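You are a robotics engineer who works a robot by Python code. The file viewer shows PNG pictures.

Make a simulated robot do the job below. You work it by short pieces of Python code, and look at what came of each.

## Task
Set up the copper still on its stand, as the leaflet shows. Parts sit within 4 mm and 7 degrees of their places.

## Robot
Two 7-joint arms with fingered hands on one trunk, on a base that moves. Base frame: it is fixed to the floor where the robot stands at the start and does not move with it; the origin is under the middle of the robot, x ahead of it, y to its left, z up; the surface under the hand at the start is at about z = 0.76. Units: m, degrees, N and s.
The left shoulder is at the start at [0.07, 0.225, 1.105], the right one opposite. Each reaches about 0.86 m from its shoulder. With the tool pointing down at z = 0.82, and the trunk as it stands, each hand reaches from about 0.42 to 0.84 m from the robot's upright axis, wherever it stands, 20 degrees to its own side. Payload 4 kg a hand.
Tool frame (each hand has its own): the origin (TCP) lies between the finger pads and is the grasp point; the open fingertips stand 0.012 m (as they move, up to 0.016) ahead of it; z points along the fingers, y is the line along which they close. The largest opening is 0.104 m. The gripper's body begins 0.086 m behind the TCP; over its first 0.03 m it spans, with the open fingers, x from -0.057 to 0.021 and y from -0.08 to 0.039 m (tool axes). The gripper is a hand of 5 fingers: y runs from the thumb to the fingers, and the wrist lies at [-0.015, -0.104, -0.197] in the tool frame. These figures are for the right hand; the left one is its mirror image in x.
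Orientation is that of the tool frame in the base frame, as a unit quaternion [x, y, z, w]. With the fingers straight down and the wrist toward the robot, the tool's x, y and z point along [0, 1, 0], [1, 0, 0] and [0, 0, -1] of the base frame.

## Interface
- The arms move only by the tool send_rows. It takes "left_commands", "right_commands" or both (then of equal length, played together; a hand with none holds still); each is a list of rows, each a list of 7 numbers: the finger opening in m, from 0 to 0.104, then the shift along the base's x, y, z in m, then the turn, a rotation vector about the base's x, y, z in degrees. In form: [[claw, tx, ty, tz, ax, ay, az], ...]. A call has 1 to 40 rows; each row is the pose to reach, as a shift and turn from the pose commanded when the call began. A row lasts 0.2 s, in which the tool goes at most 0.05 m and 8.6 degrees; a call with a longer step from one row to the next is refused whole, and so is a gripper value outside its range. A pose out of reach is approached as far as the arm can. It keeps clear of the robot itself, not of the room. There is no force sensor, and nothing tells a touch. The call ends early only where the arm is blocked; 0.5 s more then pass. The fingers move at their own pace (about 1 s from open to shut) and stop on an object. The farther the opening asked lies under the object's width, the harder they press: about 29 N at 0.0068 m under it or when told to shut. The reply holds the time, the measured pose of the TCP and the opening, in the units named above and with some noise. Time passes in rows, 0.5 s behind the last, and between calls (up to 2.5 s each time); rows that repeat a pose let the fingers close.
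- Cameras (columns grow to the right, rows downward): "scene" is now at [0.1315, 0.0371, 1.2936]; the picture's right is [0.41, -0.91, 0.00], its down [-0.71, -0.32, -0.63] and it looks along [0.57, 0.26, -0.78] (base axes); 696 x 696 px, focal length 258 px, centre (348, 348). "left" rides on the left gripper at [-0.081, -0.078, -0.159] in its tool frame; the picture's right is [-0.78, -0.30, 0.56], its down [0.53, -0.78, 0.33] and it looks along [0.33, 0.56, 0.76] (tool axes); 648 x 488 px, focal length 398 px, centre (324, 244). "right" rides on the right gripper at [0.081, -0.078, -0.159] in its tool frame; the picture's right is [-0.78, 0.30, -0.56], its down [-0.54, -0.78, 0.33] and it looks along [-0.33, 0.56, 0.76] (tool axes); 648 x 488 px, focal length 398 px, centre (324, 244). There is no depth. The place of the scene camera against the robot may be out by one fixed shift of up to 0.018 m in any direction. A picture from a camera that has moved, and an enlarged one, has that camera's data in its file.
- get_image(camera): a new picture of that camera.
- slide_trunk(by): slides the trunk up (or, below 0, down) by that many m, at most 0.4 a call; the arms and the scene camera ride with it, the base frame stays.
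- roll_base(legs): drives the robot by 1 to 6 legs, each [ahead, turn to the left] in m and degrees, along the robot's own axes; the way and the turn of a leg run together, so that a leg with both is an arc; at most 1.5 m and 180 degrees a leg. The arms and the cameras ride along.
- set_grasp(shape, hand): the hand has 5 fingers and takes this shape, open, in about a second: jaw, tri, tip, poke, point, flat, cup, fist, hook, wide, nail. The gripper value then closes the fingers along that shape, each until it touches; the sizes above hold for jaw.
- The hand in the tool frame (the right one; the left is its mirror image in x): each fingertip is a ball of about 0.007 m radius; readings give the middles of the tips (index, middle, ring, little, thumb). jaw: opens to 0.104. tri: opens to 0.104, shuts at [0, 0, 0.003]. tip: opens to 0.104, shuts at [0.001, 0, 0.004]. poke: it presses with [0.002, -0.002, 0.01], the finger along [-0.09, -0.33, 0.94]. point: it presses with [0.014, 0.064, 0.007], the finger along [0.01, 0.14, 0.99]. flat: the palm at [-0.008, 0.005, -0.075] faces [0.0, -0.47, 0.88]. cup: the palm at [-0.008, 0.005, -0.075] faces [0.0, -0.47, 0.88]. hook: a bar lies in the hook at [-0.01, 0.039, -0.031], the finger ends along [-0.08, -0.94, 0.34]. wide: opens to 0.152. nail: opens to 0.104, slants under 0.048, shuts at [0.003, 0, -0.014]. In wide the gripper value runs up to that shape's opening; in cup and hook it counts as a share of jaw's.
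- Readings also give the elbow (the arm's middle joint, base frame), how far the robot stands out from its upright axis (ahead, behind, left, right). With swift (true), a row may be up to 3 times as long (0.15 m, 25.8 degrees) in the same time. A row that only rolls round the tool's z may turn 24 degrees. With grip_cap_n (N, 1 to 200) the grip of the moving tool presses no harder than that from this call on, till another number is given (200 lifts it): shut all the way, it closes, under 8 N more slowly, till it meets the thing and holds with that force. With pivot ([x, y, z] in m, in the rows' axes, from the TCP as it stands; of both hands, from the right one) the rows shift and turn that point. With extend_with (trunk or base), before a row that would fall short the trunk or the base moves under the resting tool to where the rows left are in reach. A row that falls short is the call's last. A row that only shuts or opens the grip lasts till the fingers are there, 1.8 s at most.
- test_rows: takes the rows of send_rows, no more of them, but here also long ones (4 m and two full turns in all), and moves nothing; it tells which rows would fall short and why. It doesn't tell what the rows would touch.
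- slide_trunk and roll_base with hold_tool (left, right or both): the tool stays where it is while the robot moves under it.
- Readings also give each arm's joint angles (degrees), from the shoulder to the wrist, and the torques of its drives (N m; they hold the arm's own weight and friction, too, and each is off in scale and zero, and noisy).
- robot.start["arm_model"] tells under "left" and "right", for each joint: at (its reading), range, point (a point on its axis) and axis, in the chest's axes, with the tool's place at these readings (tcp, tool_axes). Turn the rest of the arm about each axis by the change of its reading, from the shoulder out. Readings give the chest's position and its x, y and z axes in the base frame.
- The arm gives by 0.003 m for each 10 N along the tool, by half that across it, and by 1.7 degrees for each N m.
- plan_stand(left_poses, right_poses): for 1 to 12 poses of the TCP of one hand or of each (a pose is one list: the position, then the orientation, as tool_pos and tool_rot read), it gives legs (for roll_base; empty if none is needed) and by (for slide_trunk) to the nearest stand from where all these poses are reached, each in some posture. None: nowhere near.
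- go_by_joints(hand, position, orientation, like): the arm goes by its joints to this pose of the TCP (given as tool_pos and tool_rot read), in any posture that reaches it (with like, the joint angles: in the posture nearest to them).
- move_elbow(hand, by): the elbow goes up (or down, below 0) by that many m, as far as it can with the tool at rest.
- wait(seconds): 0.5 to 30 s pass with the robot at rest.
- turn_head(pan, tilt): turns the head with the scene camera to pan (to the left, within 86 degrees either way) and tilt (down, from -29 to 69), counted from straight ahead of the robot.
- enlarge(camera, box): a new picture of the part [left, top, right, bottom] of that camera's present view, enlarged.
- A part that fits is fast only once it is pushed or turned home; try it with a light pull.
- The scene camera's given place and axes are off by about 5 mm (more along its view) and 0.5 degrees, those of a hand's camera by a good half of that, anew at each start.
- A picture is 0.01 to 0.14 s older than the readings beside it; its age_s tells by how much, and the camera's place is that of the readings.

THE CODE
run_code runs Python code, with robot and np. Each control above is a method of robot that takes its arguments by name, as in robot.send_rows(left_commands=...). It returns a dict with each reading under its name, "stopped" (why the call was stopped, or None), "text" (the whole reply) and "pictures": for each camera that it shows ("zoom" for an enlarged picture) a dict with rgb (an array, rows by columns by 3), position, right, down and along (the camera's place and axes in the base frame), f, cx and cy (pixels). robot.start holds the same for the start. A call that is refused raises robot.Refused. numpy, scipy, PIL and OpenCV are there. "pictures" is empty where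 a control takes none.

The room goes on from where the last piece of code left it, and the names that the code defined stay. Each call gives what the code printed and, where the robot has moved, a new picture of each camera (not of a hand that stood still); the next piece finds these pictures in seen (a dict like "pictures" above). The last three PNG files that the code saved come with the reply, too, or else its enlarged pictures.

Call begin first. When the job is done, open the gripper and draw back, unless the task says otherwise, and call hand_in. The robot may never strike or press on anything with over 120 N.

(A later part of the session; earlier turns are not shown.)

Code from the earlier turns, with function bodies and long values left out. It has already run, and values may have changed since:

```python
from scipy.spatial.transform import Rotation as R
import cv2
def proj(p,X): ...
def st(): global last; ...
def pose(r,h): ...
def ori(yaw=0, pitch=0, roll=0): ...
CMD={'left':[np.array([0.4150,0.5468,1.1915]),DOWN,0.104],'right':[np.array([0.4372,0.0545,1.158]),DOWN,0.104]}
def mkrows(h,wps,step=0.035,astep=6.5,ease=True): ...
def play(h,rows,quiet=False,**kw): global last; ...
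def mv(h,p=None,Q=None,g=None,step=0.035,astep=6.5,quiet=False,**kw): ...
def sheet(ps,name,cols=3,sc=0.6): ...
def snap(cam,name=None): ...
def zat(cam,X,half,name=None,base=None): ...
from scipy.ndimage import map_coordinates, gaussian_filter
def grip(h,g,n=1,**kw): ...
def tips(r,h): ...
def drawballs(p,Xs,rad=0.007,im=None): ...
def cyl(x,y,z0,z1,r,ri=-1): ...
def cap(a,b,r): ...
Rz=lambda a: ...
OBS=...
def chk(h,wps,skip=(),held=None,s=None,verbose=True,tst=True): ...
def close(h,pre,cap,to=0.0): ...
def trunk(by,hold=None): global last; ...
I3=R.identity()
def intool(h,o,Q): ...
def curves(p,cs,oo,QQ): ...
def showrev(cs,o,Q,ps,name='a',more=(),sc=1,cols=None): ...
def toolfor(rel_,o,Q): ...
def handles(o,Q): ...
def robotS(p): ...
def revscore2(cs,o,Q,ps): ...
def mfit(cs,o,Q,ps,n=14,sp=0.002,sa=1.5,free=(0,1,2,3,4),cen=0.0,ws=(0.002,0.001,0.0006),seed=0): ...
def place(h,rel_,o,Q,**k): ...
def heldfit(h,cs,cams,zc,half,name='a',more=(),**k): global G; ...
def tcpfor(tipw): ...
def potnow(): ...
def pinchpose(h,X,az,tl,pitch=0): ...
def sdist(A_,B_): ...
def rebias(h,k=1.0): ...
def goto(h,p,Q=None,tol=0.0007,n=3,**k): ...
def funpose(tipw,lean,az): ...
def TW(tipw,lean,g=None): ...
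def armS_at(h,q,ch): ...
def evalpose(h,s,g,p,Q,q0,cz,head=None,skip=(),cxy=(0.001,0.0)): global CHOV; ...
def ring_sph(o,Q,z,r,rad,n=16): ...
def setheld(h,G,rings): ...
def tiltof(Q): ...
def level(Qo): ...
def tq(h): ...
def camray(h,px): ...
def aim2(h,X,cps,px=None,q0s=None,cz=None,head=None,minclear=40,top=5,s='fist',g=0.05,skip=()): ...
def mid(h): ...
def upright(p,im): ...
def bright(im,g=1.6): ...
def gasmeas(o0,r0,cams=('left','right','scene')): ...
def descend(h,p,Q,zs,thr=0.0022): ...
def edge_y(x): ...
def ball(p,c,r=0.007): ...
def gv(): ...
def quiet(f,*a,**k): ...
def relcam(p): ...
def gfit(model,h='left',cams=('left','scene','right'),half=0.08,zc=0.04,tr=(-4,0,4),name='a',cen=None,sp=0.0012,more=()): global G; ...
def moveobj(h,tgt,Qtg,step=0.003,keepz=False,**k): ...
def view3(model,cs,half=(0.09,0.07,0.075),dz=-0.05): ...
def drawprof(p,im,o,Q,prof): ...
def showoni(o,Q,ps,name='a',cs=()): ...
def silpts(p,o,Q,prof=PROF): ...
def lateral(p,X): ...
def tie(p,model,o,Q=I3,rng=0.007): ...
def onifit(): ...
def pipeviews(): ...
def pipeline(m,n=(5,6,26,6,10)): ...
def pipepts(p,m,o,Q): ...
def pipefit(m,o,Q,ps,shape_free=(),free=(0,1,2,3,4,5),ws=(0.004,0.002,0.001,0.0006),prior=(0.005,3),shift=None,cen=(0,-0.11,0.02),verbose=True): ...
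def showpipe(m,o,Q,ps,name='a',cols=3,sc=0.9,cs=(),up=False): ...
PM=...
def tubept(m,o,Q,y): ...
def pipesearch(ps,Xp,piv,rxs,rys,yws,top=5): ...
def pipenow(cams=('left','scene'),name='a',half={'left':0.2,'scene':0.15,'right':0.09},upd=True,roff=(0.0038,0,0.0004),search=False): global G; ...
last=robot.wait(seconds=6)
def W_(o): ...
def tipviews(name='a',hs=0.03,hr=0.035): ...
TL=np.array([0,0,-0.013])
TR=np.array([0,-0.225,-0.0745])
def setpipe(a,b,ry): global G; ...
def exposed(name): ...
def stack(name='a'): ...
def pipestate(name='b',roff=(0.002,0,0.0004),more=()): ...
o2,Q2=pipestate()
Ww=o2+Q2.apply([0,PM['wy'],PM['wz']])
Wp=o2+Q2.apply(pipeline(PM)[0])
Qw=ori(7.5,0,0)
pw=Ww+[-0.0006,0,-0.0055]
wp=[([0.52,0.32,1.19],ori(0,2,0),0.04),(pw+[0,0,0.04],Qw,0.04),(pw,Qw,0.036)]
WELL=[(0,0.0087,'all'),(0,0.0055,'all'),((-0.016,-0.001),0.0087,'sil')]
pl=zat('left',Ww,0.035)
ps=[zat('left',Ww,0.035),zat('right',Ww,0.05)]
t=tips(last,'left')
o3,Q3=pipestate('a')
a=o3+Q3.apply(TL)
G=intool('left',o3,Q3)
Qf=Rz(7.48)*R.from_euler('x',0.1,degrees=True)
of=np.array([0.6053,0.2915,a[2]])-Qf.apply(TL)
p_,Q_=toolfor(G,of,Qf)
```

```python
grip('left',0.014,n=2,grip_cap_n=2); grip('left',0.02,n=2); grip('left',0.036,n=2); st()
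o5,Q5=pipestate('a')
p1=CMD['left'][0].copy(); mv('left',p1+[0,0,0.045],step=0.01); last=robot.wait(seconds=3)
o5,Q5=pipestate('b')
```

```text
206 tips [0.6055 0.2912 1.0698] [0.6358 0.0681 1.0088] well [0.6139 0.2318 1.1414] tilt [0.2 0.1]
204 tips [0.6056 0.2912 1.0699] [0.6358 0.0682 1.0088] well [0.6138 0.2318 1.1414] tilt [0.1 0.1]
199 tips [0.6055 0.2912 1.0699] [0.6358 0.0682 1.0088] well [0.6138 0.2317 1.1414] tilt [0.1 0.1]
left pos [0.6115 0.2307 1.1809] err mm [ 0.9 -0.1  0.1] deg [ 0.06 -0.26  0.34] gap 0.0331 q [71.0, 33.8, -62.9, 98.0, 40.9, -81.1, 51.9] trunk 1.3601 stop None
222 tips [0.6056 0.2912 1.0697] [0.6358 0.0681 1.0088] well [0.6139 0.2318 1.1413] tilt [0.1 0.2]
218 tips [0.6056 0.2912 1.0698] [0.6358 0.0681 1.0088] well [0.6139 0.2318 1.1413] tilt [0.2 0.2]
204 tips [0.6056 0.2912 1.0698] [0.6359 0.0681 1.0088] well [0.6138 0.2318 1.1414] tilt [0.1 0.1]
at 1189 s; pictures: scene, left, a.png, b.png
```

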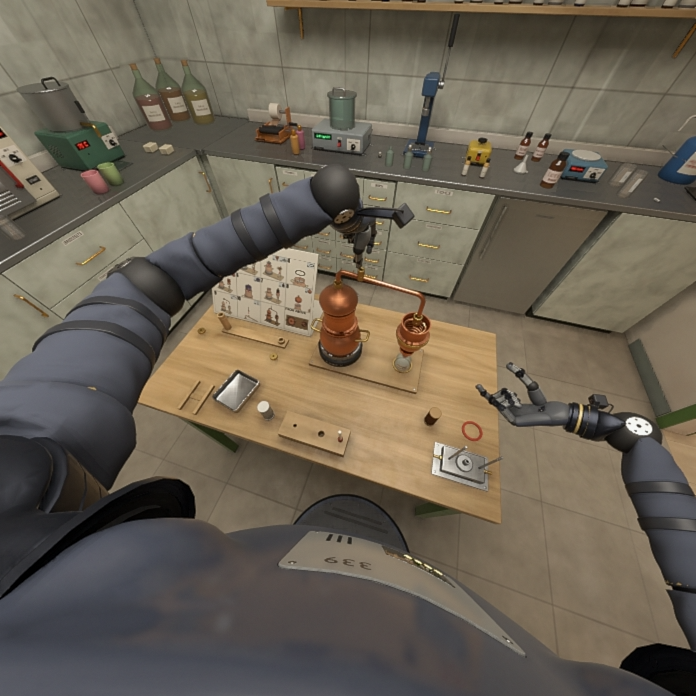

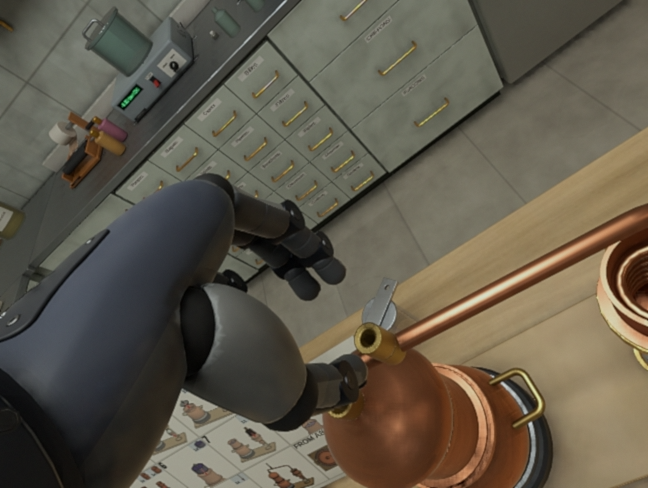

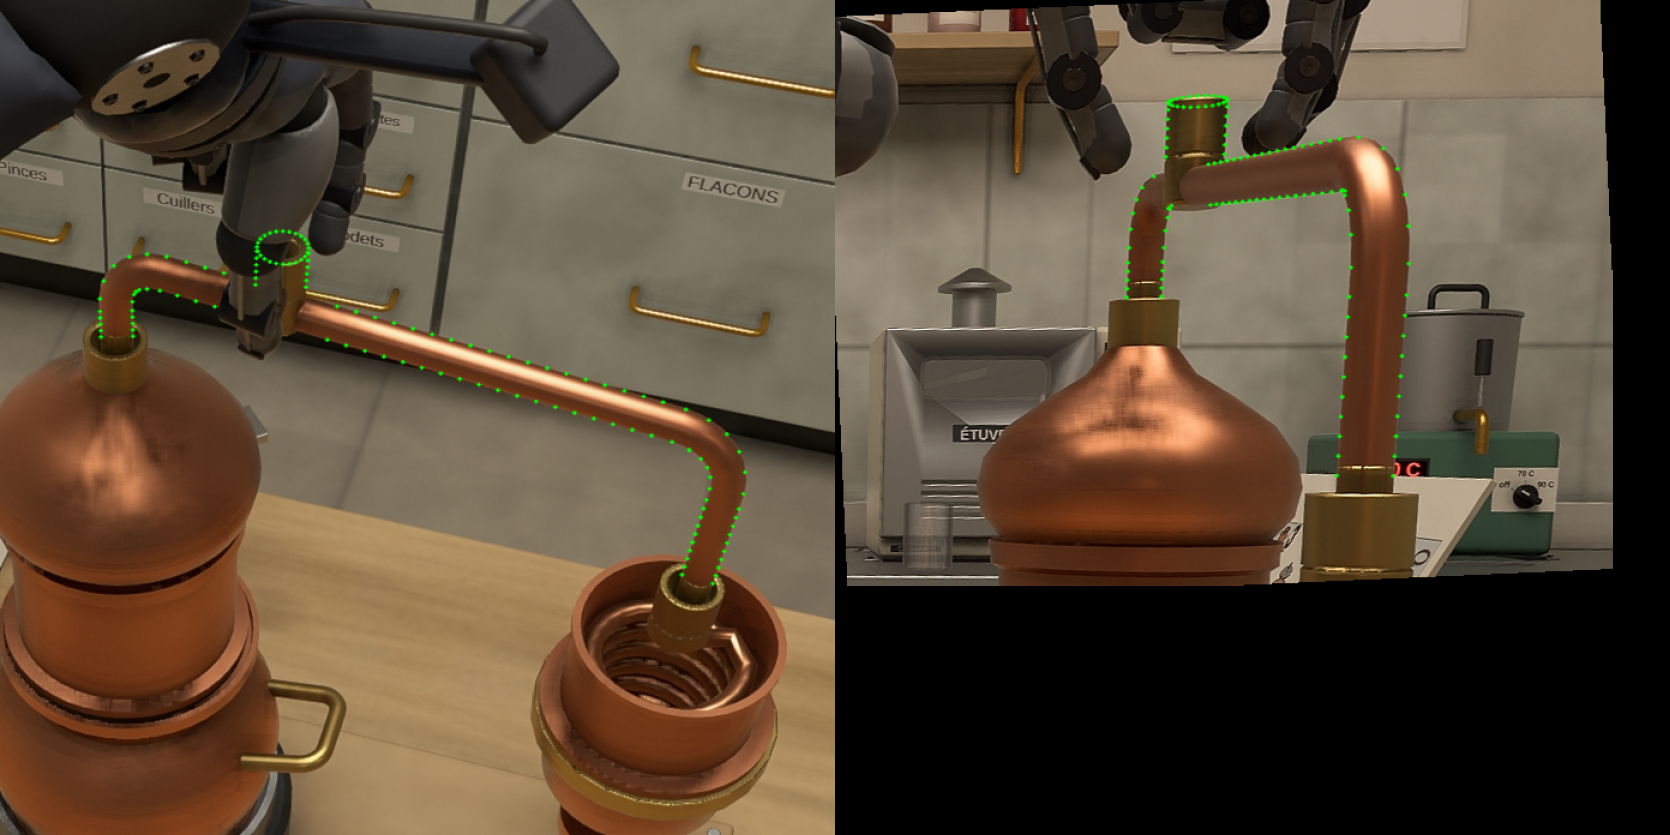

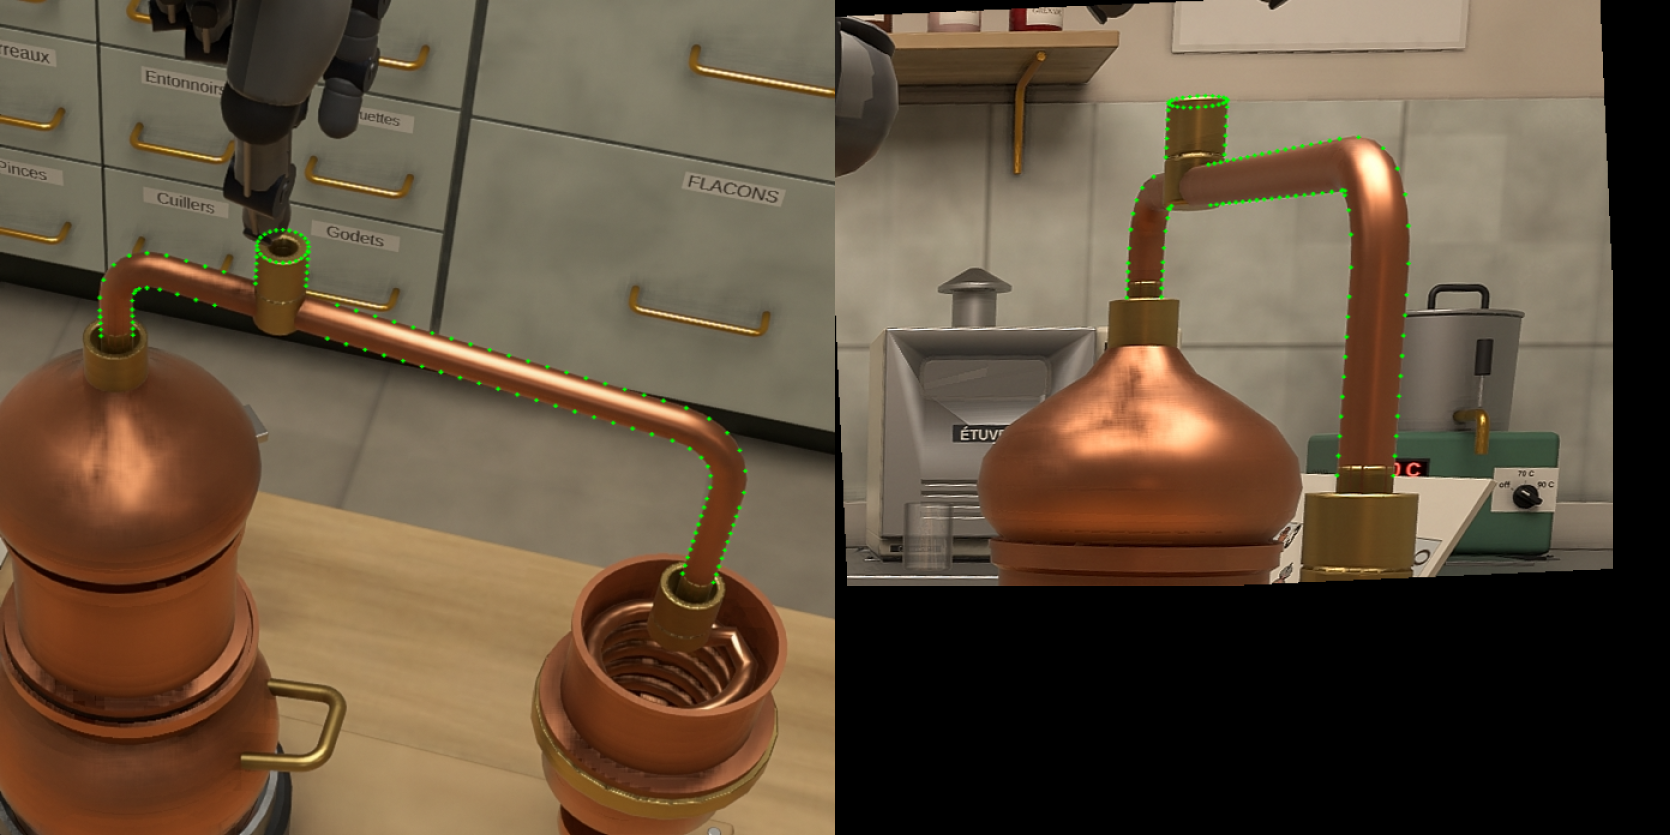

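```python
WW=o5+Q5.apply([0,PM['wy'],PM['wz']]); OP5,QP5=o5,Q5
Wp=o5+Q5.apply(pipeline(PM)[0]); OBS['pipe']=[cap(a,b,0.006) for a,b in zip(Wp[:-1:3],Wp[3::3])]+[cyl(WW[0],WW[1],1.11,WW[2],0.009)]
pl=zat('left',WW,0.035); a,_=quiet(mfit,WELL,WW,I3,[pl],8,0.0015,0.5,(0,1)); print('well by left cam',a)
mv('left',[0.53,0.22,1.18],ori(0,1,0),step=0.025)
trunk(0.06)
print(OBS['thermo'])
for yw in (-25,-10,5):
    Qh=ori(yw,2,0); print(yw)
    chk('left',[([0.42,0.19,1.08],Qh,0.04),([0.311,0.1517,0.92],Qh,0.04),([0.311,0.1517,0.855],Qh,0.03),([0.311,0.1517,0.92],Qh,0.01),([0.45,0.2,1.15],Qh,0.01),([0.614,0.232,1.25],Qh,0.01),([0.614,0.232,1.205],Qh,0.01)])
```

```text
well by left cam [0.613  0.2313 1.1413]
left pos [0.5306 0.2197 1.1795] err mm [ 0.6 -0.3 -0.5] deg [ 0.16 -0.3  -0.16] gap 0.0332 q [68.4, 40.3, -60.4, 112.7, 48.7, -87.2, 52.1] trunk 1.3601 stop None
left pos [0.5309 0.2198 1.24  ] err mm [ 0.9 -0.2  0. ] deg [ 0.16 -0.3   0.  ] gap 0.0332 q [69.1, 40.6, -61.1, 112.6, 49.2, -87.0, 52.5] trunk 1.4191 stop None
right pos [ 0.5173 -0.1376  1.0921] err mm [-0.2  0.4 -0.4] deg [-0.04  0.05 -0.01] gap 0.0714 q [0.2, 40.4, -5.4, 93.2, 108.5, -68.8, 125.5] trunk 1.4191 stop None
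[('cyl', 0.311, 0.1517, 0.792, 0.868, 0.0047, -1), ('cyl', 0.311, 0.1517, 0.792, 0.807, 0.0075, -1)]
-25
[0.42 0.19 1.08] hand [(87, 'pipe'), (120, 'onion'), (149, 'col')] arm [(263, 'pipe')] held [] ik 0.0 [ 47  53 -71 126  36 -59  41]
[0.311 0.152 0.92 ] hand [(46, 'thermo'), (117, 'holder'), (124, 'onion')] arm [(222, 'thermo')] held [] ik 0.0 [ 21  49 -79 120  -2 -49  55]
[0.311 0.152 0.855] hand [(11, 'thermo'), (52, 'holder'), (83, 'table')] arm [(164, 'thermo')] held [] ik 0.0 [ 17  44 -79 107  -9 -41  58]
[0.311 0.152 0.92 ] hand [(8, 'thermo'), (69, 'holder'), (100, 'table')] arm [(178, 'thermo')] held [] ik 0.0 [ 21  49 -79 120  -2 -49  55]
[0.45 0.2  1.15] hand [(58, 'thermo'), (114, 'pipe'), (134, 'holder')] arm [(235, 'thermo')] held [] ik 0.0 [ 57  53 -67 125  50 -65  36]
[0.614 0.232 1.25 ] hand [(71, 'pipe'), (128, 'onion'), (177, 'col')] arm [(260, 'pipe')] held [] ik 0.0 [ 75  37 -63  88  69 -69  12]
[0.614 0.232 1.205] hand [(53, 'pipe'), (113, 'onion'), (190, 'basket')] arm [(231, 'pipe')] held [] ik 0.0 [ 71  37 -64  88  66 -64  12]
every row is in reach
-10
[0.42 0.19 1.08] hand [(87, 'pipe'), (117, 'onion'), (146, 'col')] arm [(270, 'pipe')] held [] ik 0.0 [ 47  50 -72 128  26 -71  59]
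[0.311 0.152 0.92 ] hand [(46, 'thermo'), (117, 'holder'), (126, 'onion')] arm [(222, 'thermo')] held [] ik 0.0 [ 23  45 -84 120 -11 -63  74]
[0.311 0.152 0.855] hand [(11, 'thermo'), (52, 'holder'), (83, 'table')] arm [(164, 'thermo')] held [] ik 0.0 [ 19  41 -85 108 -17 -54  78]
[0.311 0.152 0.92 ] hand [(8, 'thermo'), (69, 'holder'), (100, 'table')] arm [(178, 'thermo')] held [] ik 0.0 [ 23  45 -84 120 -11 -63  74]
[0.45 0.2  1.15] hand [(58, 'thermo'), (110, 'pipe'), (134, 'holder')] arm [(234, 'thermo')] held [] ik 0.0 [ 56  50 -67 128  39 -76  54]
[0.614 0.232 1.25 ] hand [(72, 'pipe'), (127, 'onion'), (177, 'col')] arm [(264, 'pipe')] held [] ik 0.0 [ 74  35 -62  92  56 -75  31]
[0.614 0.232 1.205] hand [(53, 'pipe'), (114, 'onion'), (191, 'basket')] arm [(231, 'pipe')] held [] ik 0.0 [ 69  36 -64  92  53 -70  32]
every row is in reach
5
[0.42 0.19 1.08] hand [(87, 'pipe'), (116, 'onion'), (144, 'col')] arm [(274, 'pipe')] held [] ik 0.0 [ 47  45 -74 129  20 -84  74]
[0.311 0.152 0.92 ] hand [(46, 'thermo'), (117, 'holder'), (122, 'onion')] arm [(222, 'thermo')] held [] ik 0.0 [ 26  41 -90 120 -13 -77  89]
[0.311 0.152 0.855] hand [(11, 'thermo'), (52, 'holder'), (83, 'table')] arm [(164, 'thermo')] held [] ik 0.0 [ 23  37 -91 107 -18 -68  94]
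[0.311 0.152 0.92 ] hand [(8, 'thermo'), (69, 'holder'), (100, 'table')] arm [(178, 'thermo')] held [] ik 0.0 [ 26  41 -90 120 -13 -77  89]
[0.45 0.2  1.15] hand [(58, 'thermo'), (110, 'pipe'), (130, 'onion')] arm [(234, 'thermo')] held [] ik 0.0 [ 56  44 -68 129  32 -89  69]
[0.614 0.232 1.25 ] hand [(73, 'pipe'), (126, 'onion'), (177, 'col')] arm [(266, 'pipe')] held [] ik 0.0 [ 73  32 -62  93  47 -83  48]
[0.614 0.232 1.205] hand [(53, 'pipe'), (113, 'onion'), (190, 'basket')] arm [(231, 'pipe')] held [] ik 0.0 [ 69  33 -64  93  43 -79  49]
every row is in reach
at 1192 s; pictures: scene, right, left, 2360_zoom.png
```

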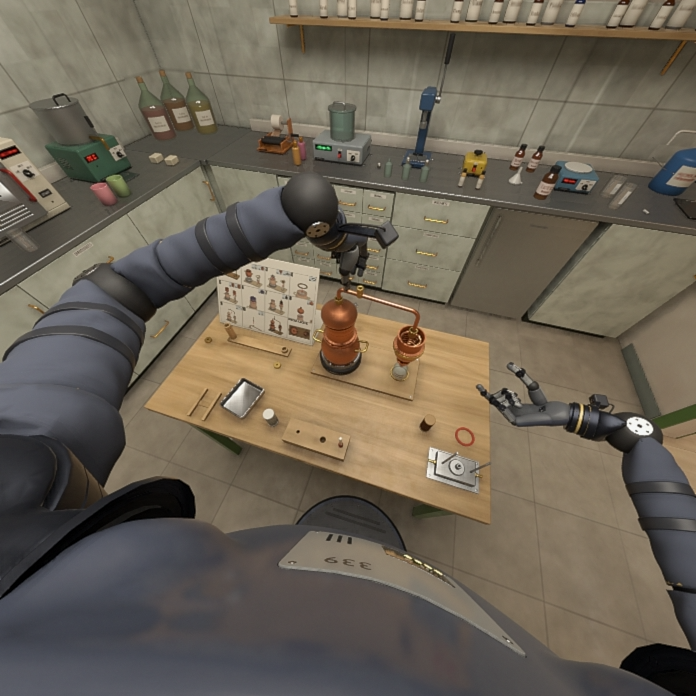

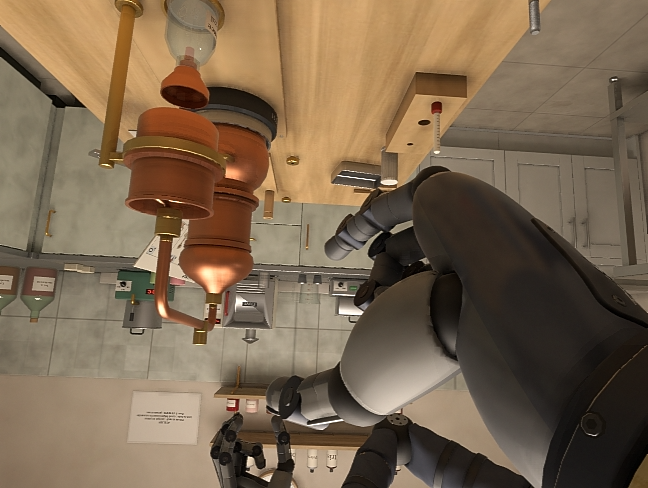

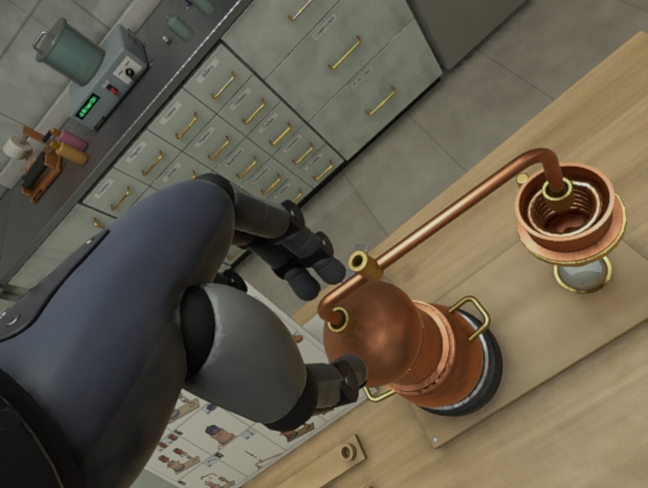

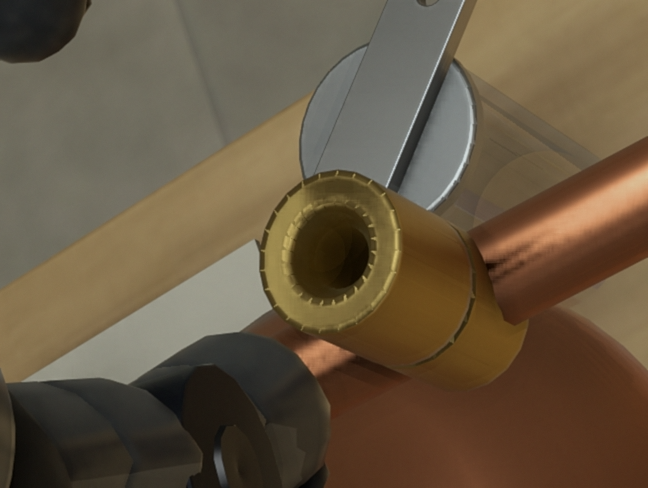

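```python
Xt=np.array([0.311,0.1517,0.867]); Qh=ori(-10,2,0)
s0=zat('scene',Xt-[0,0,0.04],0.05)
play('left',mkrows('left',[([0.42,0.19,1.10],Qh,0.04),([0.311,0.1517,0.905],Qh,0.036)]),quiet=True); st()
ps=[zat('left',Xt-[0,0,0.04],0.05),s0,zat('right',Xt-[0,0,0.035],0.06)]
THM=[((-0.055,-0.005),0.0045,'sil'),((-0.073,-0.064),0.0075,'sil'),(-0.075,0.0075,'near'),(-0.062,0.0075,'near')]
showrev(THM,Xt,I3,ps,'a',sc=1.2)
```

```text
at 1197 s; pictures: scene, left, a.png
```

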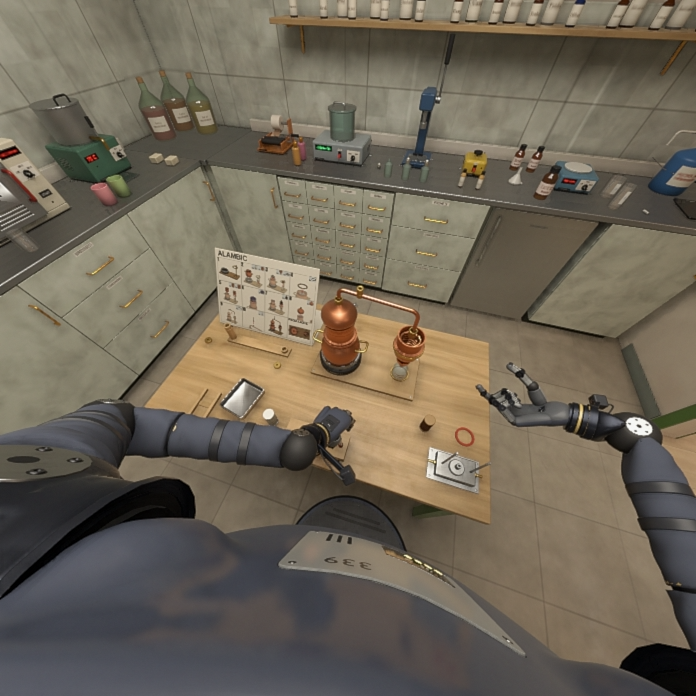

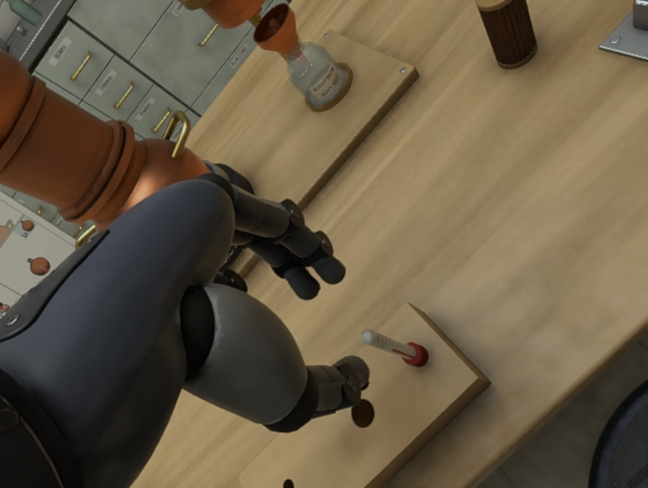

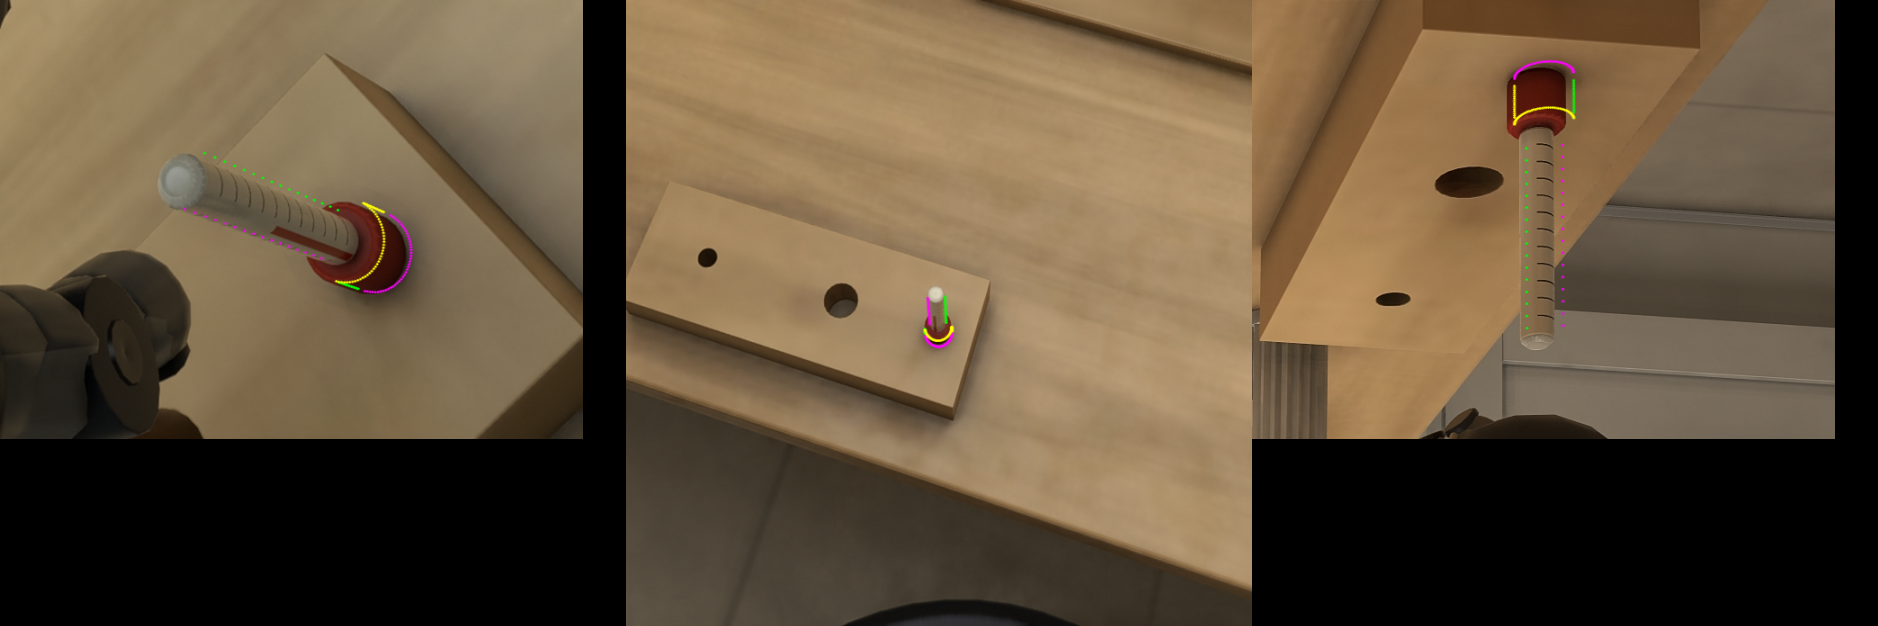

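```python
Xt=np.array([0.311,0.1517,0.870])
THM=[((-0.055,-0.005),0.0043,'sil'),((-0.075,-0.065),0.0075,'sil'),(-0.0635,0.0075,'near')]
a,_=quiet(mfit,THM,Xt,I3,[ps[0],ps[1]],10,0.001,0.5,(0,1)); print(a)
pg=np.r_[a[:2],0.8535]-Qh.apply([0,0.0015,0.0033])
goto('left',pg,Qh,step=0.01,g=0.026); st()
ps=[zat('left',Xt-[0,0,0.04],0.06),zat('right',Xt-[0,0,0.035],0.06)]
a,_=quiet(mfit,THM,a,I3,[ps[0]],10,0.001,0.5,(0,1)); print(a,intool('left',np.r_[a[:2],0.8535],I3)[0]); print(last['left_fingertips'])
showrev(THM,a,I3,ps,'a',sc=1.2)
```

```text
[0.3087 0.1508 0.87  ]
left pos [0.3072 0.1511 0.8572] err mm [ 0.1 -0.   0.5] deg [-0.01 -0.28 -0.07] gap 0.0265 q [18.8, 41.2, -84.9, 108.1, -17.6, -54.9, 78.1] trunk 1.4199 stop None
[0.3116 0.1534 0.87  ] [0.0031 0.0037 0.0039]
[[-0.0081, 0.02, 0.0035], [0.0092, 0.0193, 0.0041], [0.0251, -0.0075, -0.0551], [0.0367, -0.008, -0.0599], [0.0, -0.0213, 0.0029]]
at 1201 s; pictures: scene, left, a.png
```

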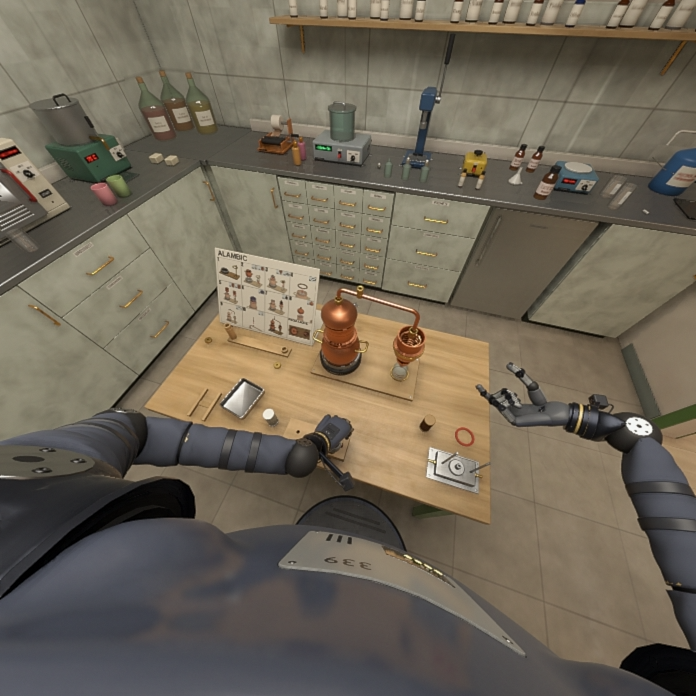

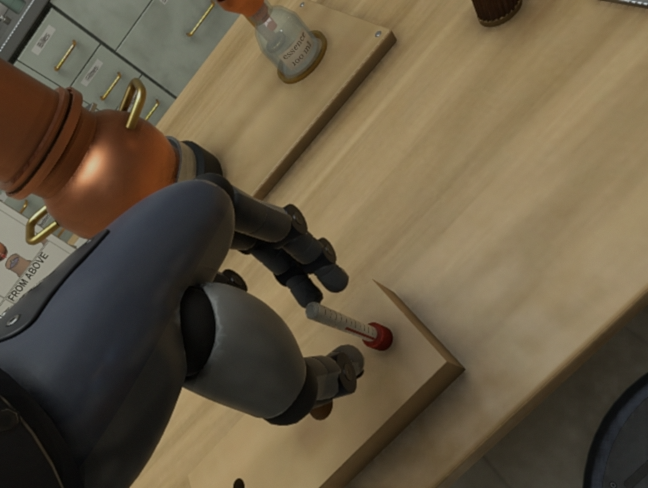

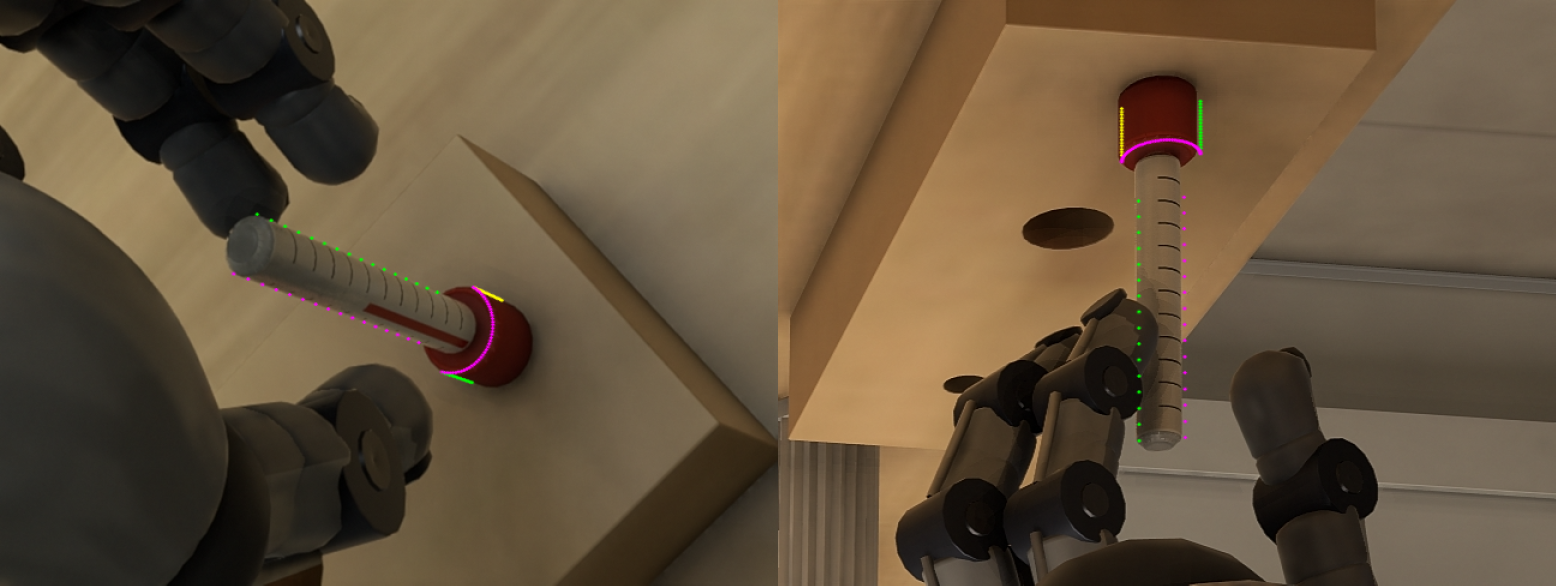

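```python
pr=zat('right',Xt-[0,0,0.017],0.04); pl=zat('left',Xt-[0,0,0.017],0.035)
t=tips(last,'left')[[0,1,4]]
ims=[]
for p in (pr,pl):
    im=drawballs(p,t,0.007,bright(p['rgb'],1.4))
    for X,col in ((np.array([0.3087,0.1508,0.87]),(255,0,0)),(np.array([0.3116,0.1534,0.87]),(0,255,255))):
        for Xo,ok,cl in curves(p,[((-0.055,-0.003),0.0043,'sil'),(-0.002,0.0043,'all')],X,I3):
            for q in proj(p,Xo[ok]+X): cv2.circle(im,(int((q[0]-.5)*16),int((q[1]-.5)*16)),13,col,-1,cv2.LINE_AA,4)
    ims.append(im)
sheet(ims,'a',cols=2,sc=1.5)
```

```text
at 1201 s; pictures: a.png
```

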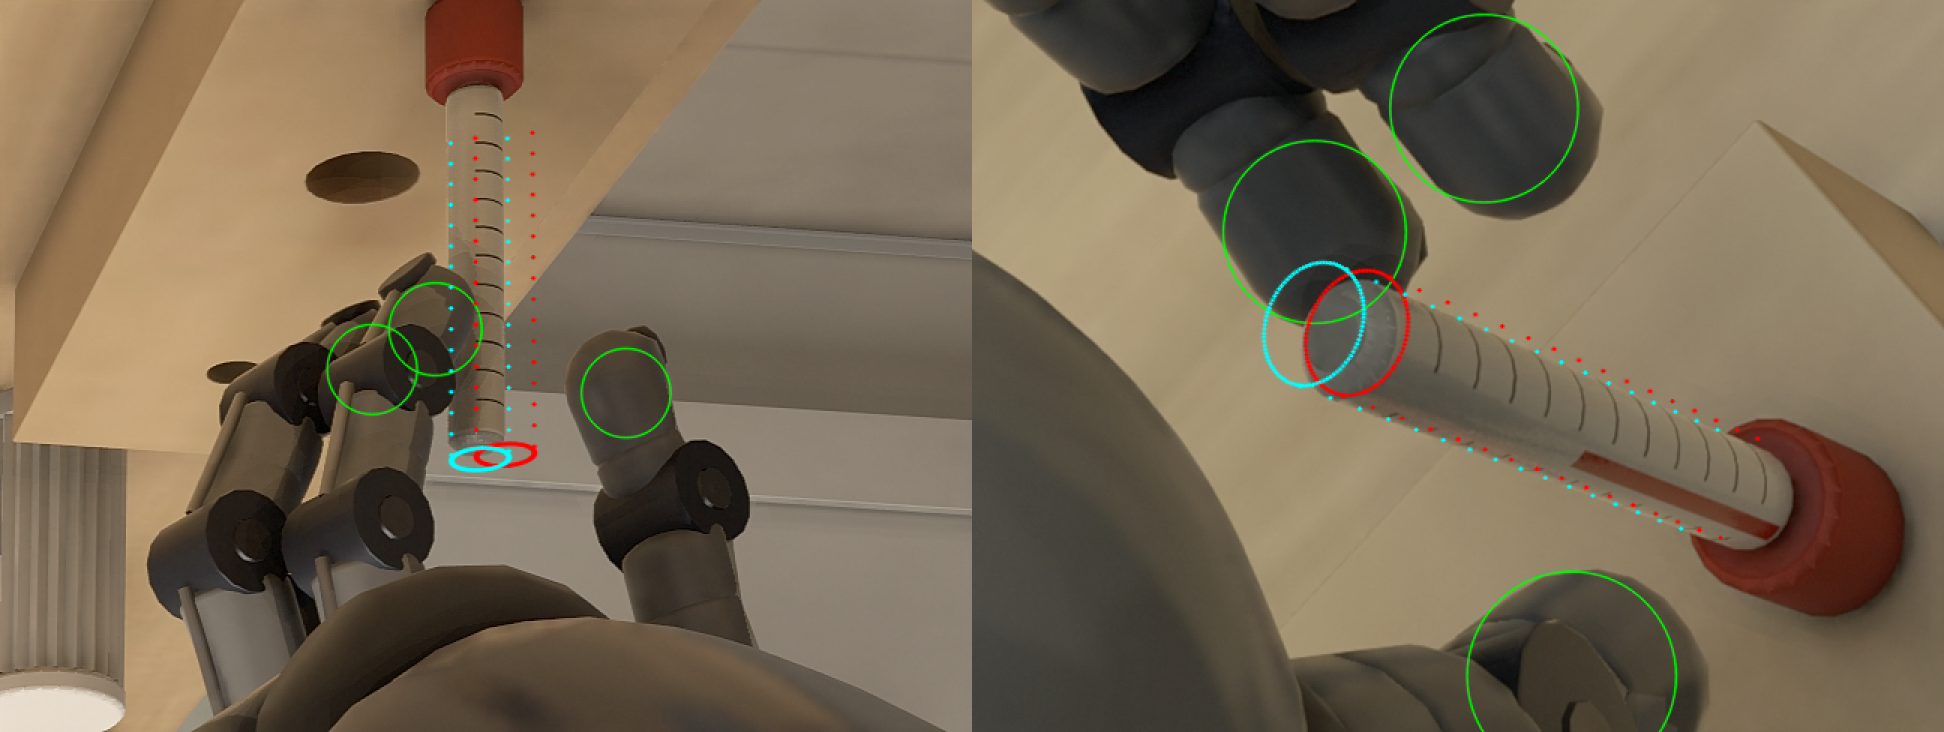

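```python
Xt=np.array([0.3106,0.1525,0.869])
pg=np.r_[Xt[:2],0.8535]-Qh.apply([0.0005,0.0015,0.0033])
goto('left',pg,Qh,step=0.003,g=0.022,tol=0.0005)
close('left',0.016,5); last=robot.wait(seconds=1); print(last['left_fingertips'])
ps=[zat('left',Xt-[0,0,0.04],0.06),zat('right',Xt-[0,0,0.035],0.06)]
showrev(THM,Xt,I3,ps,'a',sc=1.4)
```

```text
left pos [0.3081 0.1535 0.857 ] err mm [-0.8  1.2  0.3] deg [-0.01 -0.28 -0.07] gap 0.0223 q [18.9, 41.4, -84.7, 107.9, -17.3, -54.4, 78.0] trunk 1.4199 stop None
left pos [0.3081 0.1535 0.8569] err mm [-0.8  1.2  0.2] deg [-0.01 -0.28 -0.07] gap 0.0 q [18.9, 41.4, -84.7, 107.9, -17.3, -54.4, 78.0] trunk 1.4199 stop None
[[-0.0098, 0.0041, 0.0043], [0.0097, 0.0084, 0.0043], [0.0235, -0.0068, -0.0617], [0.0357, -0.0081, -0.068], [0.0008, -0.0065, 0.0035]]
[[-0.0098, 0.0041, 0.0043], [0.0097, 0.0084, 0.0043], [0.0242, -0.0061, -0.064], [0.0369, -0.0063, -0.0694], [0.0008, -0.0065, 0.0035]]
at 1207 s; pictures: scene, left, a.png
```

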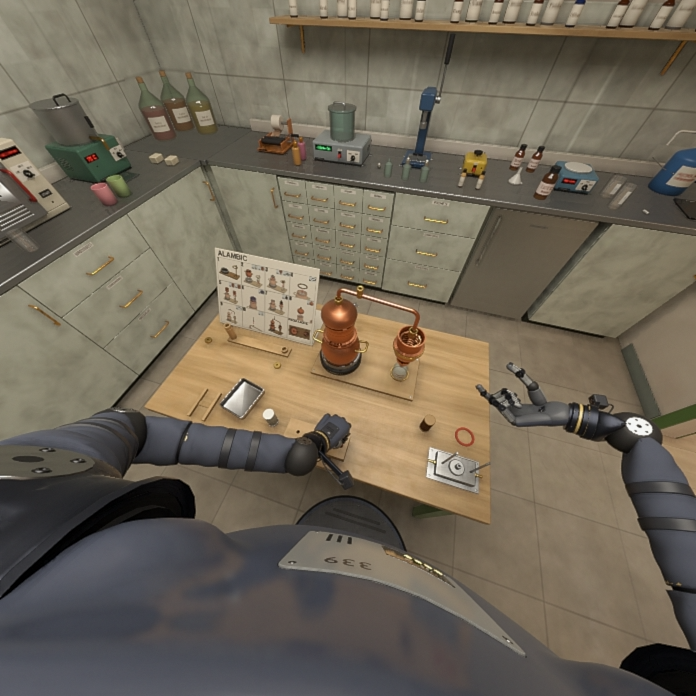

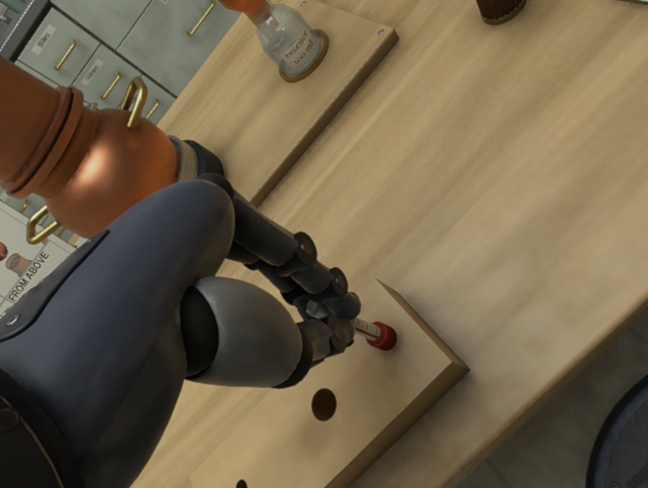

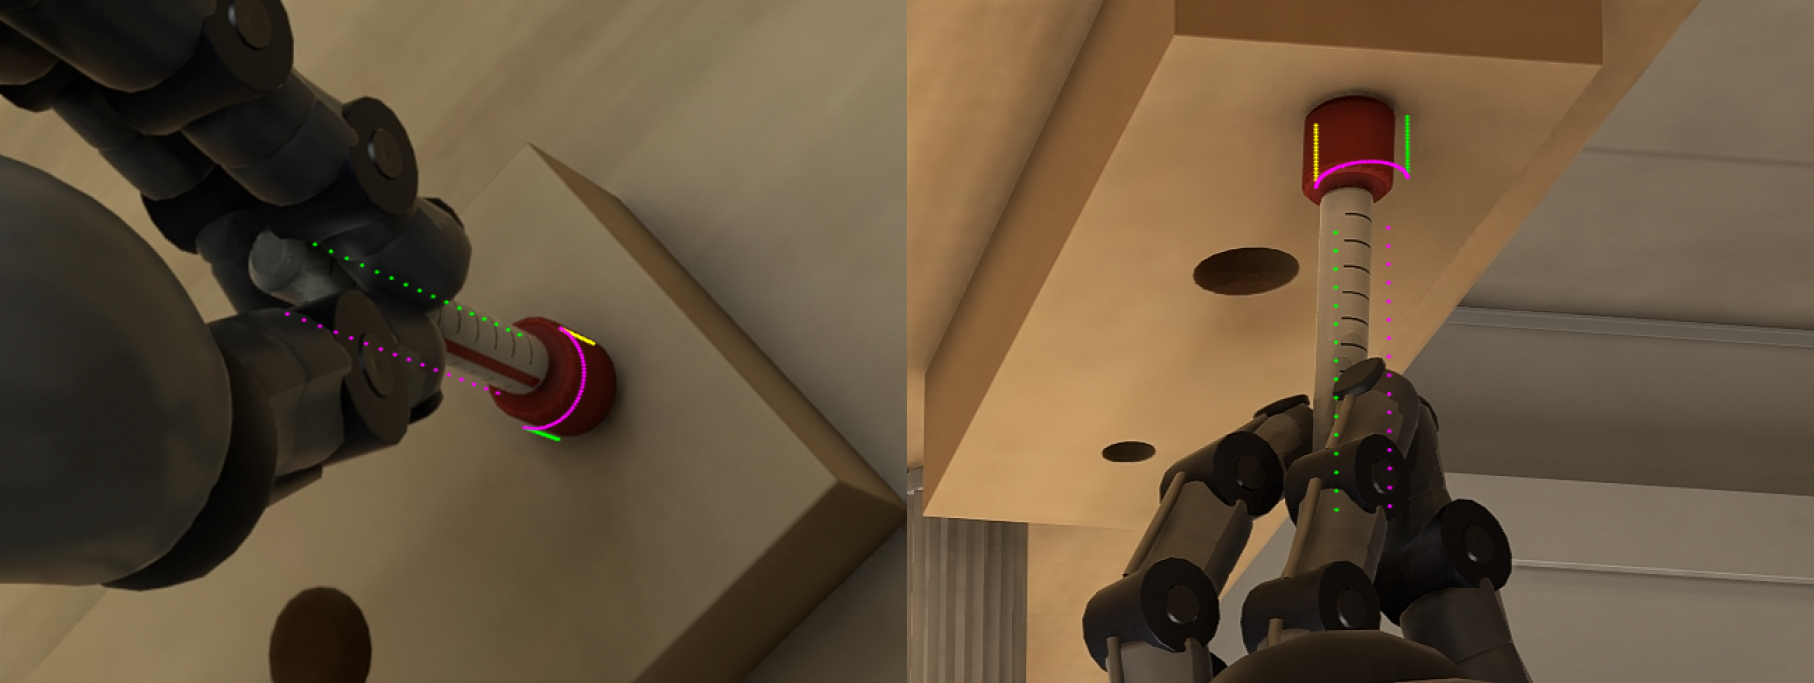

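```python
A=zat('left',Xt-[0,0,0.04],0.06); pq=pose(last,'left')
p0=CMD['left'][0].copy()
mv('left',p0+[0,0,0.007],step=0.003); st(); print(last['left_fingertips'])
box_=None
B=snap('left'); r1=zat('right',Xt-[0,0,0.055],0.045)
last=robot.wait(seconds=4); print(last['left_fingertips'])
C2=snap('left'); r2=zat('right',Xt-[0,0,0.055],0.045)
cr=lambda p:cv2.resize(bright(p['rgb'],1.5)[270:390,280:440],(640,480),interpolation=cv2.INTER_CUBIC)
sheet([cr(B),cr(C2),upright(r1,r1['rgb']),upright(r2,r2['rgb'])],'a',cols=2,sc=1)
```

```text
left pos [0.3089 0.1524 0.8625] err mm [-0.   0.1 -1.2] deg [ 0.15 -0.29 -0.06] gap 0.0 q [19.0, 41.8, -84.5, 109.6, -16.7, -55.6, 77.3] trunk 1.4199 stop None
[[-0.0098, 0.0041, 0.0043], [0.0097, 0.0084, 0.0043], [0.0242, -0.0061, -0.064], [0.0369, -0.0063, -0.0694], [0.0008, -0.0065, 0.0035]]
[[-0.0098, 0.0041, 0.0043], [0.0097, 0.0084, 0.0043], [0.0242, -0.0061, -0.064], [0.0369, -0.0063, -0.0694], [0.0008, -0.0065, 0.0035]]
at 1213 s; pictures: scene, left, a.png
```

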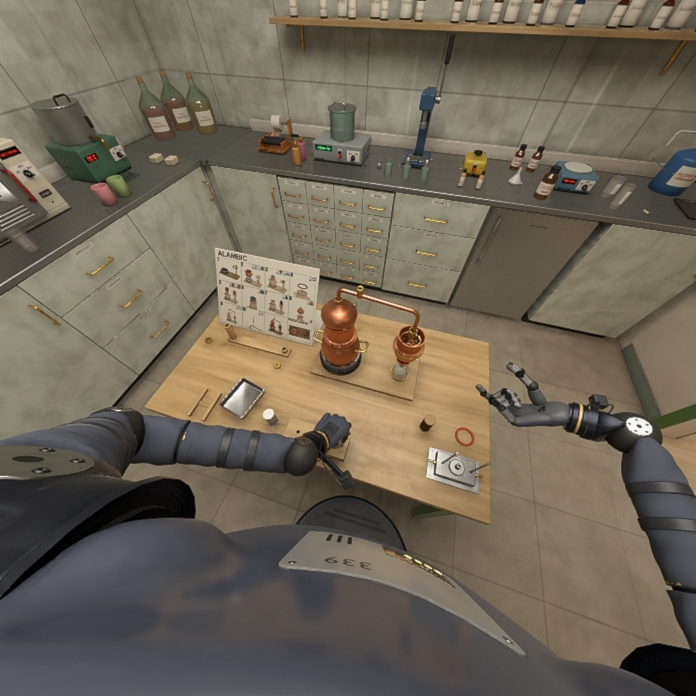

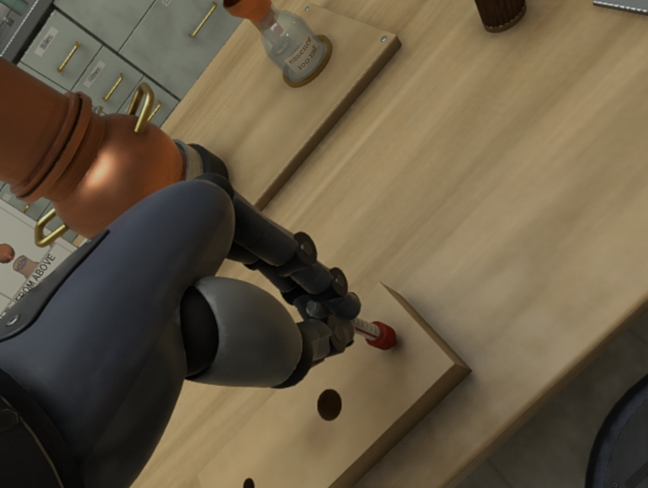

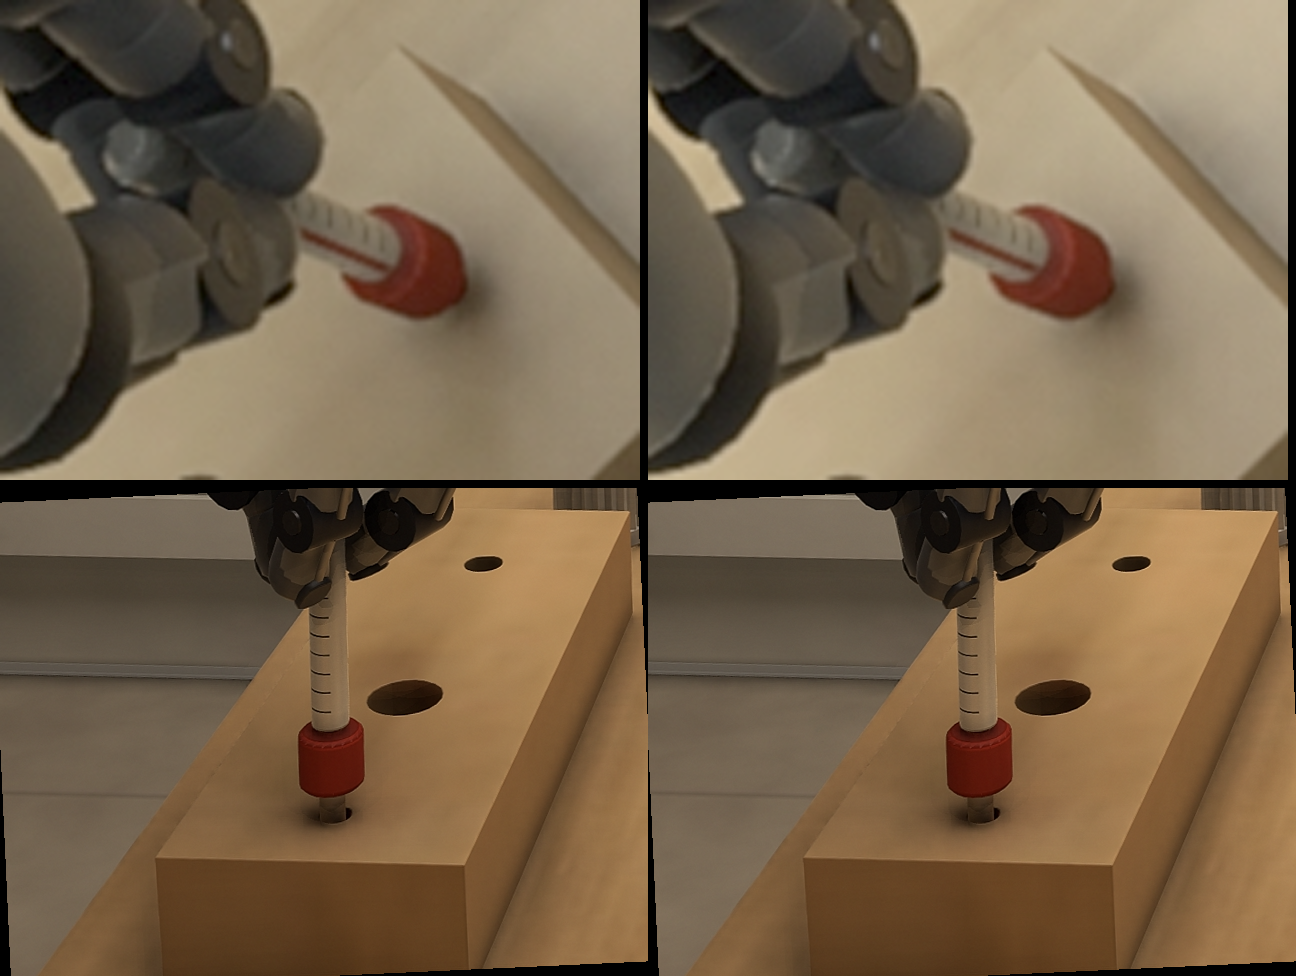

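```python
PL0=pl
mv('left',p0+[0,0,0.022],step=0.004); st()
dz=pose(last,'left')[0]-pq[0]
Xn=Xt+dz
ps=[zat('left',Xn-[0,0,0.045],0.05),zat('right',Xn-[0,0,0.06],0.05)]
ps[1]=dict(ps[1]); ps[1]['position']=ps[1]['position']-np.array([0.0012,0,-0.0012])
THM=[((-0.056,-0.028),0.0043,'sil'),((-0.074,-0.064),0.0075,'sil'),(-0.0625,0.0075,'near'),(-0.0755,0.0072,'near'),((-0.086,-0.079),0.003,'sil')]
o6,Q6=mfit(THM,Xn,I3,ps,n=14,sp=0.001,sa=1,cen=-0.05); print(tiltof(Q6))
showrev(THM,o6,Q6,ps,'a',sc=1.4)
def redaz(p,o,Q,z=-0.05):
    a=np.radians(np.arange(0,360,2.)); out=[]
    for zz in (z-0.003,z,z+0.003):
        P=np.c_[0.0043*np.cos(a),0.0043*np.sin(a),np.full(len(a),zz)]; X=Q.apply(P)+o; uv=proj(p,X)
        fc=((p['position']-X)*Q.apply(P*[1,1,0])).sum(1)>0
        im=p['rgb'].astype(float); v=[map_coordinates(im[...,k],[uv[:,1]-.5,uv[:,0]-.5],order=1) for k in range(3)]
        out.append(np.where(fc,(v[0]-v[1])/(v[0]+v[1]+1),0))
    s=np.mean(out,0); w=np.clip(s-0.5*s.max(),0,None); return round(np.degrees(np.arctan2((w*np.sin(a)).sum(),(w*np.cos(a)).sum()))%360,1),round(s.max(),2)
print('before',redaz(PL0,np.array([0.3104,0.1523,0.869]),I3),'now',redaz(ps[0],o6,Q6))
```

```text
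left pos [0.3087 0.1504 0.8784] err mm [-0.2 -1.9 -0.3] deg [-0.01 -0.28 -0.07] gap 0.0 q [19.5, 42.7, -84.1, 112.5, -15.3, -57.4, 76.0] trunk 1.4199 stop None
4.624 [0.313  0.153  0.8923] axis [0.0269 0.0183]
4.623 [0.313  0.153  0.8923] axis [0.0266 0.0189]
4.622 [0.313  0.153  0.8923] axis [0.0266 0.0195]
[1.5 1.1]
before (np.float64(188.2), np.float64(0.41)) now (np.float64(192.5), np.float64(0.4))
at 1215 s; pictures: scene, left, a.png
```

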